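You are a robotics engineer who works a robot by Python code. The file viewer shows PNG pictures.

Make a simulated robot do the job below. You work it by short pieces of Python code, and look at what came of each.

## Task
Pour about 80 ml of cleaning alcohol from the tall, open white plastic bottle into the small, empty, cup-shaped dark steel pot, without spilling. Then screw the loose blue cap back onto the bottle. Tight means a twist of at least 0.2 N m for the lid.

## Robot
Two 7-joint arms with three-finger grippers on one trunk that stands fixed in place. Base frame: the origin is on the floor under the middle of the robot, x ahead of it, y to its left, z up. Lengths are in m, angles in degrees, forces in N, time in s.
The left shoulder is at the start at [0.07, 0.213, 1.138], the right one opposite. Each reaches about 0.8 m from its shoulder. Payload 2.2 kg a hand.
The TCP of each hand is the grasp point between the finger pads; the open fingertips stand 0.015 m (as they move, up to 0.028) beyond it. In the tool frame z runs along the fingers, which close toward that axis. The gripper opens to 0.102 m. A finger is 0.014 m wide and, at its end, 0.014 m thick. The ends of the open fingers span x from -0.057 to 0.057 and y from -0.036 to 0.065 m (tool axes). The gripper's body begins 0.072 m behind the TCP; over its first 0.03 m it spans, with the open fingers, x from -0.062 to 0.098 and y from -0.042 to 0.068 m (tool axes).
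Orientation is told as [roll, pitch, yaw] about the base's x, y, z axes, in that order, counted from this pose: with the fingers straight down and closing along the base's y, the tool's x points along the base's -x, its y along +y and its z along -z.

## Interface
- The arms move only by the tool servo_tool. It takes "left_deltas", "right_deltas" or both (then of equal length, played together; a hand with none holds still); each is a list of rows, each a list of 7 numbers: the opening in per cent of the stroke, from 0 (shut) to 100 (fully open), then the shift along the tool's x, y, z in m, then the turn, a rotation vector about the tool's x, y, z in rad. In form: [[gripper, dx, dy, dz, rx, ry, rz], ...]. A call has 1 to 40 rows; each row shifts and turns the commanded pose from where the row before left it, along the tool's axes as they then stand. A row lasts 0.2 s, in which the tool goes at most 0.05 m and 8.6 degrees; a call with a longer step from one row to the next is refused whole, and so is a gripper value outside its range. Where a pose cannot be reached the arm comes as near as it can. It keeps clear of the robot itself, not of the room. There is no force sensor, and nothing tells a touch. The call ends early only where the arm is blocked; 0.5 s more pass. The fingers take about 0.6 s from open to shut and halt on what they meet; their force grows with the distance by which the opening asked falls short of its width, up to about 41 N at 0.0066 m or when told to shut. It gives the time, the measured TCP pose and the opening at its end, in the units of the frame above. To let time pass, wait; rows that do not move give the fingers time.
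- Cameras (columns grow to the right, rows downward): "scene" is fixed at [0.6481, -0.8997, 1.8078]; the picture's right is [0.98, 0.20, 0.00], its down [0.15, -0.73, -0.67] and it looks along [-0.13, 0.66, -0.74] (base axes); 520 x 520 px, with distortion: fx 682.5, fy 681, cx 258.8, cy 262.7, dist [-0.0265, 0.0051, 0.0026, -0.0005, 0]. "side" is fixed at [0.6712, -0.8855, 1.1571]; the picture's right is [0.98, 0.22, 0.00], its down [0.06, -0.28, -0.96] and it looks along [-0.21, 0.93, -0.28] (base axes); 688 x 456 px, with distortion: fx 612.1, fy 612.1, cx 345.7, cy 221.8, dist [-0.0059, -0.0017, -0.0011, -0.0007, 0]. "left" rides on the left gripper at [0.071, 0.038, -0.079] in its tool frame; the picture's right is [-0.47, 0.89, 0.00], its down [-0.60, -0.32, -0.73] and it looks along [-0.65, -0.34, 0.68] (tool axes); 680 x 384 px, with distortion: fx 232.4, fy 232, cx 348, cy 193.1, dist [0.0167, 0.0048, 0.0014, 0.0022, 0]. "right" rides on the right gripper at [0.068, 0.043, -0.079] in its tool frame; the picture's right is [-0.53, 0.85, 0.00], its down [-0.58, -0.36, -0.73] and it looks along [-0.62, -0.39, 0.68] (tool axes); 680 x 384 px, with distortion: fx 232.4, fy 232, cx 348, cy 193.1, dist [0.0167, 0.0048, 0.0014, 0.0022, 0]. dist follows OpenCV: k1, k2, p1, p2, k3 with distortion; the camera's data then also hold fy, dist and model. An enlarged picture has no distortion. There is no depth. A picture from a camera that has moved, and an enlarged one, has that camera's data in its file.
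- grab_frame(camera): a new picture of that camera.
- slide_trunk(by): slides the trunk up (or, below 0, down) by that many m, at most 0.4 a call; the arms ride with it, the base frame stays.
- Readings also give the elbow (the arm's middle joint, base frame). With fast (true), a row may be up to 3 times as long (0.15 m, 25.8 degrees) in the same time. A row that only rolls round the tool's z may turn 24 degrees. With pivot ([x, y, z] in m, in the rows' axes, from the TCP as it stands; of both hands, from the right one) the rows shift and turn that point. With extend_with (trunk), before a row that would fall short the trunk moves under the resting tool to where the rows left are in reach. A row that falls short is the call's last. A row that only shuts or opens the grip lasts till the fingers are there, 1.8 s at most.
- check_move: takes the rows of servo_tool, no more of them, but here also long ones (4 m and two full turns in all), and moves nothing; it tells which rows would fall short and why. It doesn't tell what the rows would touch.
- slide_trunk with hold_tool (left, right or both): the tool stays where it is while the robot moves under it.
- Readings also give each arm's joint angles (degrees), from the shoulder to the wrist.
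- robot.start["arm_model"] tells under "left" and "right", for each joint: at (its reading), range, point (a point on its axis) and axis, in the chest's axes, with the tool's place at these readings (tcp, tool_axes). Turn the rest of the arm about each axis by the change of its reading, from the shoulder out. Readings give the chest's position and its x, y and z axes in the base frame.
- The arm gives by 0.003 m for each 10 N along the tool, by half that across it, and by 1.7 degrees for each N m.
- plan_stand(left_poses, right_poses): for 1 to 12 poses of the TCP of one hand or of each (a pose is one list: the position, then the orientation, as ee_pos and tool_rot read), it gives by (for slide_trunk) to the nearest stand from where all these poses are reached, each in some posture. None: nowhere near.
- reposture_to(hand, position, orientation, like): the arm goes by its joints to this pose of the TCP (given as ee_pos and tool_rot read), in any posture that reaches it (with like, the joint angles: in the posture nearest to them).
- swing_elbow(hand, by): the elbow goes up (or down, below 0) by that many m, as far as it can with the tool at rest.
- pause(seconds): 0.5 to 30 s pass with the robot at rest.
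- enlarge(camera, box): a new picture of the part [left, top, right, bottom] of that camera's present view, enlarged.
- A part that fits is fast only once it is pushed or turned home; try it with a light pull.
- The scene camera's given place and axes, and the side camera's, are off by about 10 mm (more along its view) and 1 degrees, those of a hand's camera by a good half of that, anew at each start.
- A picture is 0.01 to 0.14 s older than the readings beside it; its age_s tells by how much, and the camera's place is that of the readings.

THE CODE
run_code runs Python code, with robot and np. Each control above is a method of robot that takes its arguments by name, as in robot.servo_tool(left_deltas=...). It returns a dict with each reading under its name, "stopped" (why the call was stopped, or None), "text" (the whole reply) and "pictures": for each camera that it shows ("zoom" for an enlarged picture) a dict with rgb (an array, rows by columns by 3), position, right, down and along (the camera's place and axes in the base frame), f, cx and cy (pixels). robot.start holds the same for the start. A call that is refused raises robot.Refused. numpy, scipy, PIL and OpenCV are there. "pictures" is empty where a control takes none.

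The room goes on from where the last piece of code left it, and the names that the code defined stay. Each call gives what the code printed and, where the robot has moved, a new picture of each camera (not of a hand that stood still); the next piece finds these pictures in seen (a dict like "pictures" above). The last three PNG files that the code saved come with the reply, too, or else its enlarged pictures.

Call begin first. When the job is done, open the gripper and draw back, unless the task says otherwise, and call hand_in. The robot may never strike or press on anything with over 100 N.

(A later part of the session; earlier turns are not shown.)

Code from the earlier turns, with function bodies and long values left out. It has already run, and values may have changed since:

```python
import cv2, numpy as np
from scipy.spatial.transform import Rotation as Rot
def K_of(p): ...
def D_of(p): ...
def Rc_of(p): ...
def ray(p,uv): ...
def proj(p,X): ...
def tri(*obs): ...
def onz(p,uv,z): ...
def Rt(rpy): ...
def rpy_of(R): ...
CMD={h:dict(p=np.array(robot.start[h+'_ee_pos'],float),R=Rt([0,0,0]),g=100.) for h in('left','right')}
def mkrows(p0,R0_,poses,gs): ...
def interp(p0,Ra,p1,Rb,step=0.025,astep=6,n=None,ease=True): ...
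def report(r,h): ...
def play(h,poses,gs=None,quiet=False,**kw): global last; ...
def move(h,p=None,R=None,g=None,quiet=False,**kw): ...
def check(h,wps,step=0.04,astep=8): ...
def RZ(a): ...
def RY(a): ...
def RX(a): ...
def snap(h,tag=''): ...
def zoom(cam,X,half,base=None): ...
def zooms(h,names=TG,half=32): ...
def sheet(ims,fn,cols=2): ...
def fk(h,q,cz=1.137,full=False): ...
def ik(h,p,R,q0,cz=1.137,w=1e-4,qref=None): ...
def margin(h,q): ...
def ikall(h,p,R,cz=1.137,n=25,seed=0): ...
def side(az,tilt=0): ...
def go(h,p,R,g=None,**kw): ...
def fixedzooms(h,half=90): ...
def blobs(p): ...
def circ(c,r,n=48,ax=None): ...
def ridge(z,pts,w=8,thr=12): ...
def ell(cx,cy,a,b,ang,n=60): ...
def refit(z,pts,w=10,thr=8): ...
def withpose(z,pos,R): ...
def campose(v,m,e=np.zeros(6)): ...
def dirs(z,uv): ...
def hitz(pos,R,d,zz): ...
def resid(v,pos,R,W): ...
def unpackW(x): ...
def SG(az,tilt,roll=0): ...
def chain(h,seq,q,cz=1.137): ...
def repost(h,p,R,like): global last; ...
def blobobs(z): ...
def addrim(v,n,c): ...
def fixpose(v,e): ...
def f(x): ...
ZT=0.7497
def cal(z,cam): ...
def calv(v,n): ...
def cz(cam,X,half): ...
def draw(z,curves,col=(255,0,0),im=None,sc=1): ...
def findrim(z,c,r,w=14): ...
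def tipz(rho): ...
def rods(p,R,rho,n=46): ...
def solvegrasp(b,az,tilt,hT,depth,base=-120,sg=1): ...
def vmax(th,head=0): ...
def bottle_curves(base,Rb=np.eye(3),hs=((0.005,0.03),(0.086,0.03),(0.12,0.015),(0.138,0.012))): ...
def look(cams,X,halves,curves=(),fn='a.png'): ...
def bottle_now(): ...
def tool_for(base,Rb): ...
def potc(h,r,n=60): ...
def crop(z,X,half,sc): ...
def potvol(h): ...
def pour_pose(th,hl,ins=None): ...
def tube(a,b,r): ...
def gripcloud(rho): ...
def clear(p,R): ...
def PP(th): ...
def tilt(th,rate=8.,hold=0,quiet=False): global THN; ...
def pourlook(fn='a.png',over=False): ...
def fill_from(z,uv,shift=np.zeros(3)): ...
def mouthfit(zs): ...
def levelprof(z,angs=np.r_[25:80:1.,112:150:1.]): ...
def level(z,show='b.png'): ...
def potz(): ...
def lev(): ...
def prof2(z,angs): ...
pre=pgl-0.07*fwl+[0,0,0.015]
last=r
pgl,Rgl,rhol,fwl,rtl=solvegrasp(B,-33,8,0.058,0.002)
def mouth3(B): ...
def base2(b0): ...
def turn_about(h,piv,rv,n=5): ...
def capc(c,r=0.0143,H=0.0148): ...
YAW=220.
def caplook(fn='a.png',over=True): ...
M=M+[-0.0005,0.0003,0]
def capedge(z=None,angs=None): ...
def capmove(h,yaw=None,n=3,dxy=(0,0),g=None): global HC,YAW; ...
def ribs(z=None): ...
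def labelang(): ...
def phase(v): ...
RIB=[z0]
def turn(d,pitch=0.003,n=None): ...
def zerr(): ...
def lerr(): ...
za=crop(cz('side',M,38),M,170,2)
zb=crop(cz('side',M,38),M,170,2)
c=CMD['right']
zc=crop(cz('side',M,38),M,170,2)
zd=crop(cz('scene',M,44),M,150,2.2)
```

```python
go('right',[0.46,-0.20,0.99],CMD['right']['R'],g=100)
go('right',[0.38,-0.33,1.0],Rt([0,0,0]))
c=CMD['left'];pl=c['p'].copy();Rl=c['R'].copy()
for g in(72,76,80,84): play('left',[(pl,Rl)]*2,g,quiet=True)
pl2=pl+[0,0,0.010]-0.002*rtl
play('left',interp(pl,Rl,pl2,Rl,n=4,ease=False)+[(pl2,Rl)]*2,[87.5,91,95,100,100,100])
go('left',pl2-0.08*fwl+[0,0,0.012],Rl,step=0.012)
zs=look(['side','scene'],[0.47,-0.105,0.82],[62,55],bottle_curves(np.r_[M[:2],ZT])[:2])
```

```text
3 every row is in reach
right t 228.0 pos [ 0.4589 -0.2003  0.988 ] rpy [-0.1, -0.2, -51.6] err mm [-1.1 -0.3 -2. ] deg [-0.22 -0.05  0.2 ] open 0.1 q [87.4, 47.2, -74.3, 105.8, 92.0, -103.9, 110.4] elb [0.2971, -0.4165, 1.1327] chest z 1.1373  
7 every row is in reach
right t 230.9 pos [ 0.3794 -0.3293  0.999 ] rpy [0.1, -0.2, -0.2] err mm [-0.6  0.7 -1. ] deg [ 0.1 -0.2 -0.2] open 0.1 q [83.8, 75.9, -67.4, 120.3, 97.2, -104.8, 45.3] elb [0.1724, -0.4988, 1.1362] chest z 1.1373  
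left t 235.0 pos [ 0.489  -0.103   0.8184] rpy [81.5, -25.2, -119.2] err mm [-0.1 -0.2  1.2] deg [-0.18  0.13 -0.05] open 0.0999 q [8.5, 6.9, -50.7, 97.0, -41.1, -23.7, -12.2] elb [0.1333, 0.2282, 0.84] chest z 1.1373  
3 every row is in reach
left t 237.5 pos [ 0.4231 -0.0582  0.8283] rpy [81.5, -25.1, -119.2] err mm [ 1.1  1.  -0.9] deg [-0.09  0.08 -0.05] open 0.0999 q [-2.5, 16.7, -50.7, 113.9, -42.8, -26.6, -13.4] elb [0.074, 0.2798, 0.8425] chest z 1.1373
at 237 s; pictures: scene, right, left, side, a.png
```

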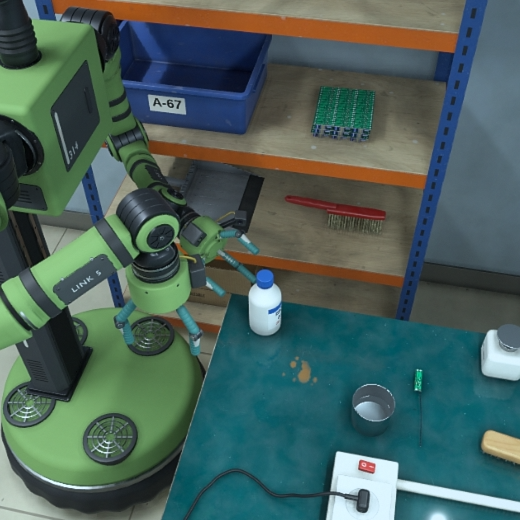

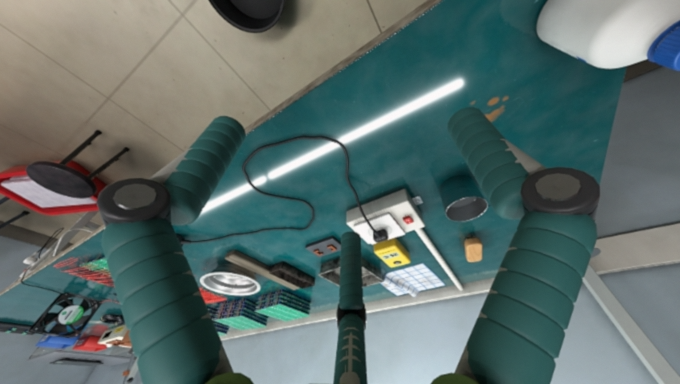

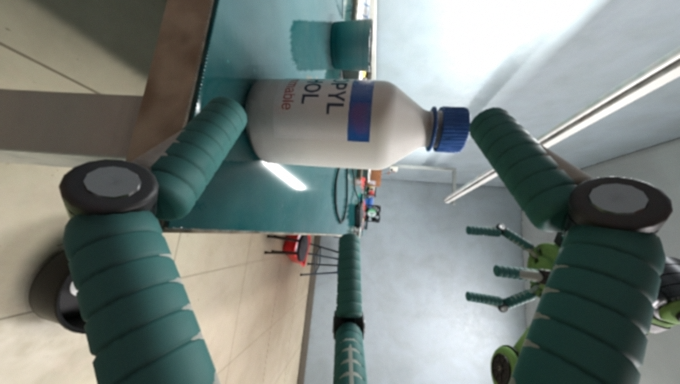

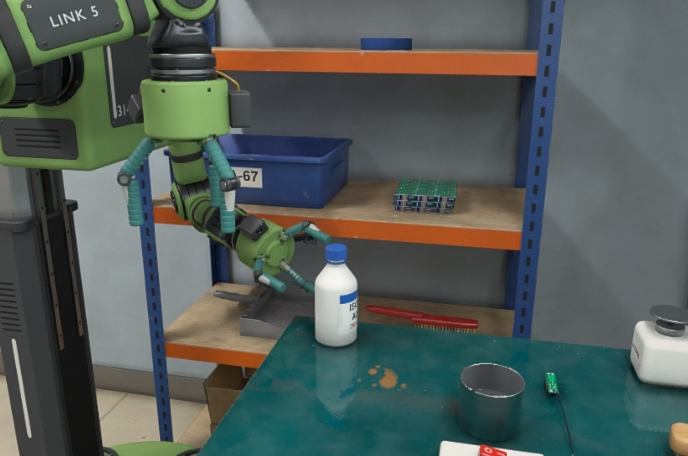

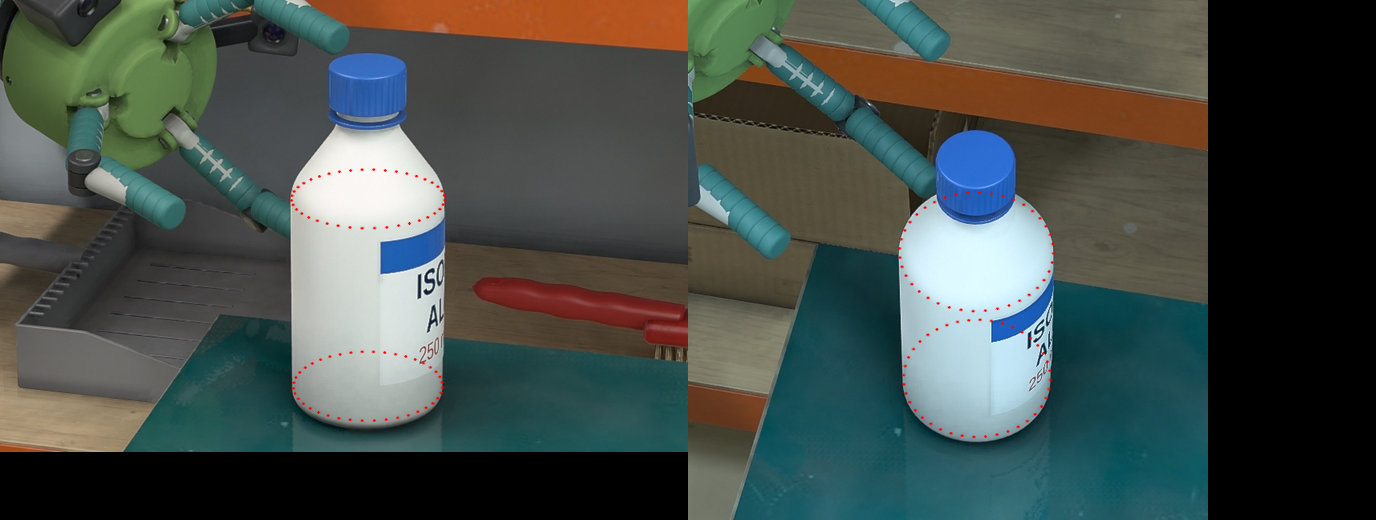

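```python
go('left',pre+[0,0,0.08],Rgl)
go('left',pre+[0,0,0.17],Rgl)
robot.pause(seconds=2)
level(potz(),None);prof2(cz('side',[0.70,-0.281,0.80],38),np.r_[70:115:1.]);print('cap edge',capedge())
sheet([cz('scene',[0.68,-0.25,0.76],70),cz('scene',[0.54,-0.17,0.78],80),cz('side',[0.68,-0.25,0.78],75),cz('side',M,38)],'a.png')
```

```text
2 every row is in reach
left t 239.0 pos [ 0.4287 -0.0653  0.9032] rpy [81.0, -26.3, -119.0] err mm [-1.9 -0.3 -0.5] deg [ 0.36 -0.16 -0.07] open 0.0999 q [6.9, 17.6, -54.9, 125.2, -28.6, -42.7, -21.8] elb [0.1229, 0.2823, 0.8472] chest z 1.1373  
3 every row is in reach
left t 240.5 pos [ 0.4304 -0.0645  0.9931] rpy [81.0, -26.3, -119.0] err mm [-0.2  0.5 -0.6] deg [ 0.36 -0.16 -0.07] open 0.0999 q [18.1, 14.1, -55.0, 136.4, -16.8, -62.3, -29.0] elb [0.1785, 0.264, 0.8587] chest z 1.1373  
edges (h mm, step, ml): [(np.float64(6.0), np.float64(9.0), 14.1), (np.float64(8.5), np.float64(-61.4), 21.8), (np.float64(9.75), np.float64(4.6), 25.7), (np.float64(11.0), np.float64(2.1), 29.6), (np.float64(12.75), np.float64(1.5), 35.1), (np.float64(24.75), np.float64(-1.5), 73.5), (np.float64(26.0), np.float64(7.2), 77.6), (np.float64(27.25), np.float64(-14.5), 81.7)]
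[(np.float64(24.25), np.float64(-2.8), 71.9), (np.float64(25.5), np.float64(-5.8), 76.0), (np.float64(26.25), np.float64(6.4), 78.4), (np.float64(27.25), np.float64(-18.0), 81.7)]
cap edge (125.0, 19)
at 243 s; pictures: scene, left, side, a.png
```

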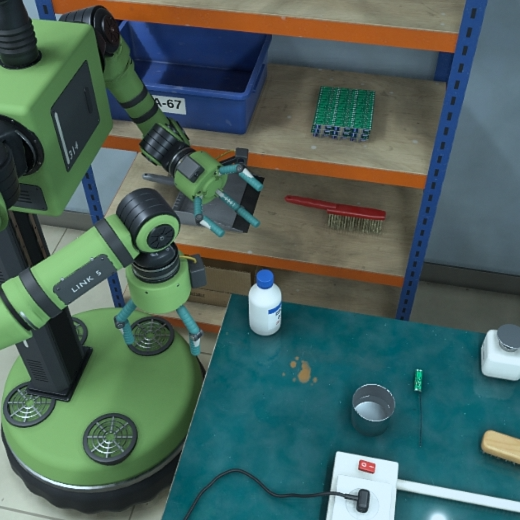

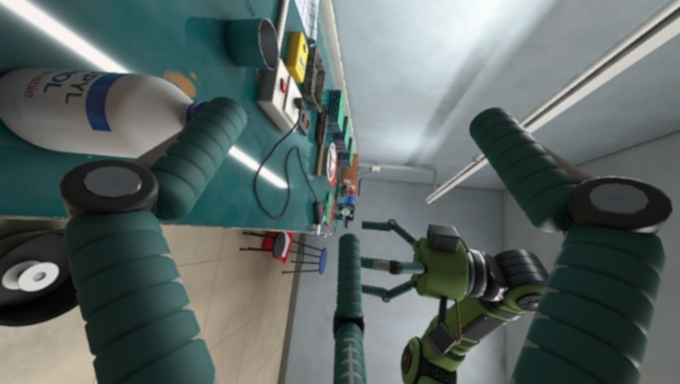

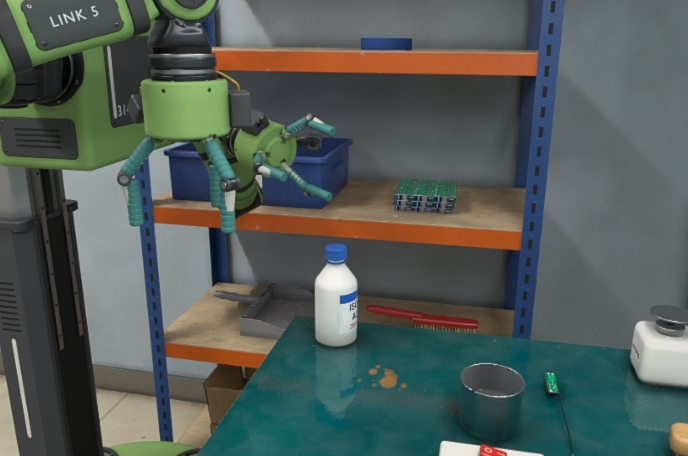

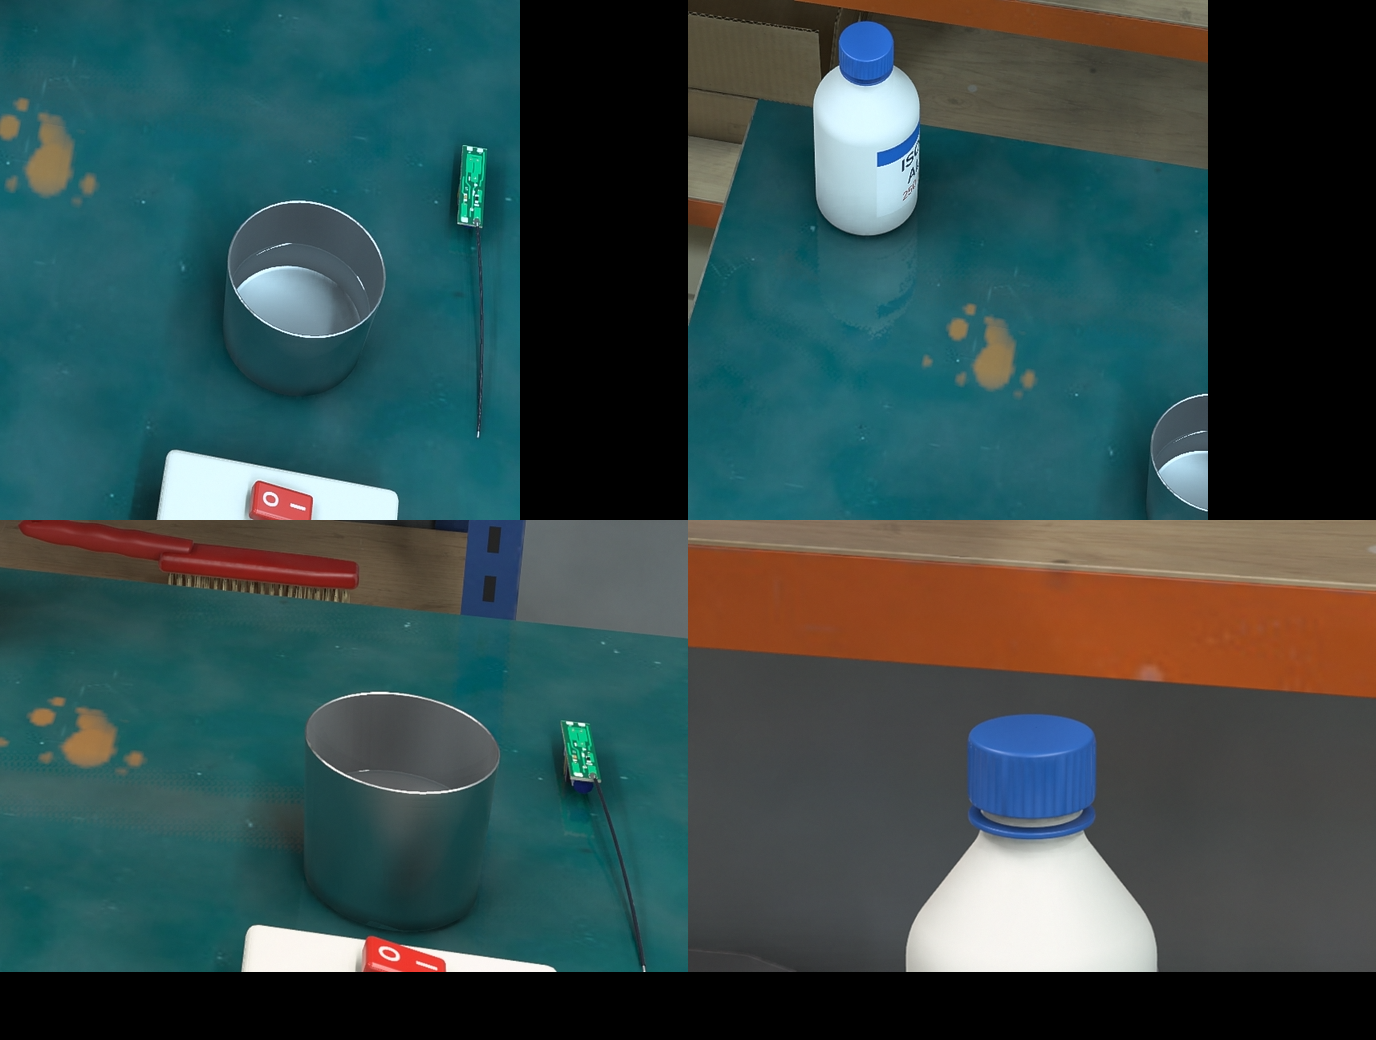

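Request:
hand_in()

```text
Handed in.
```

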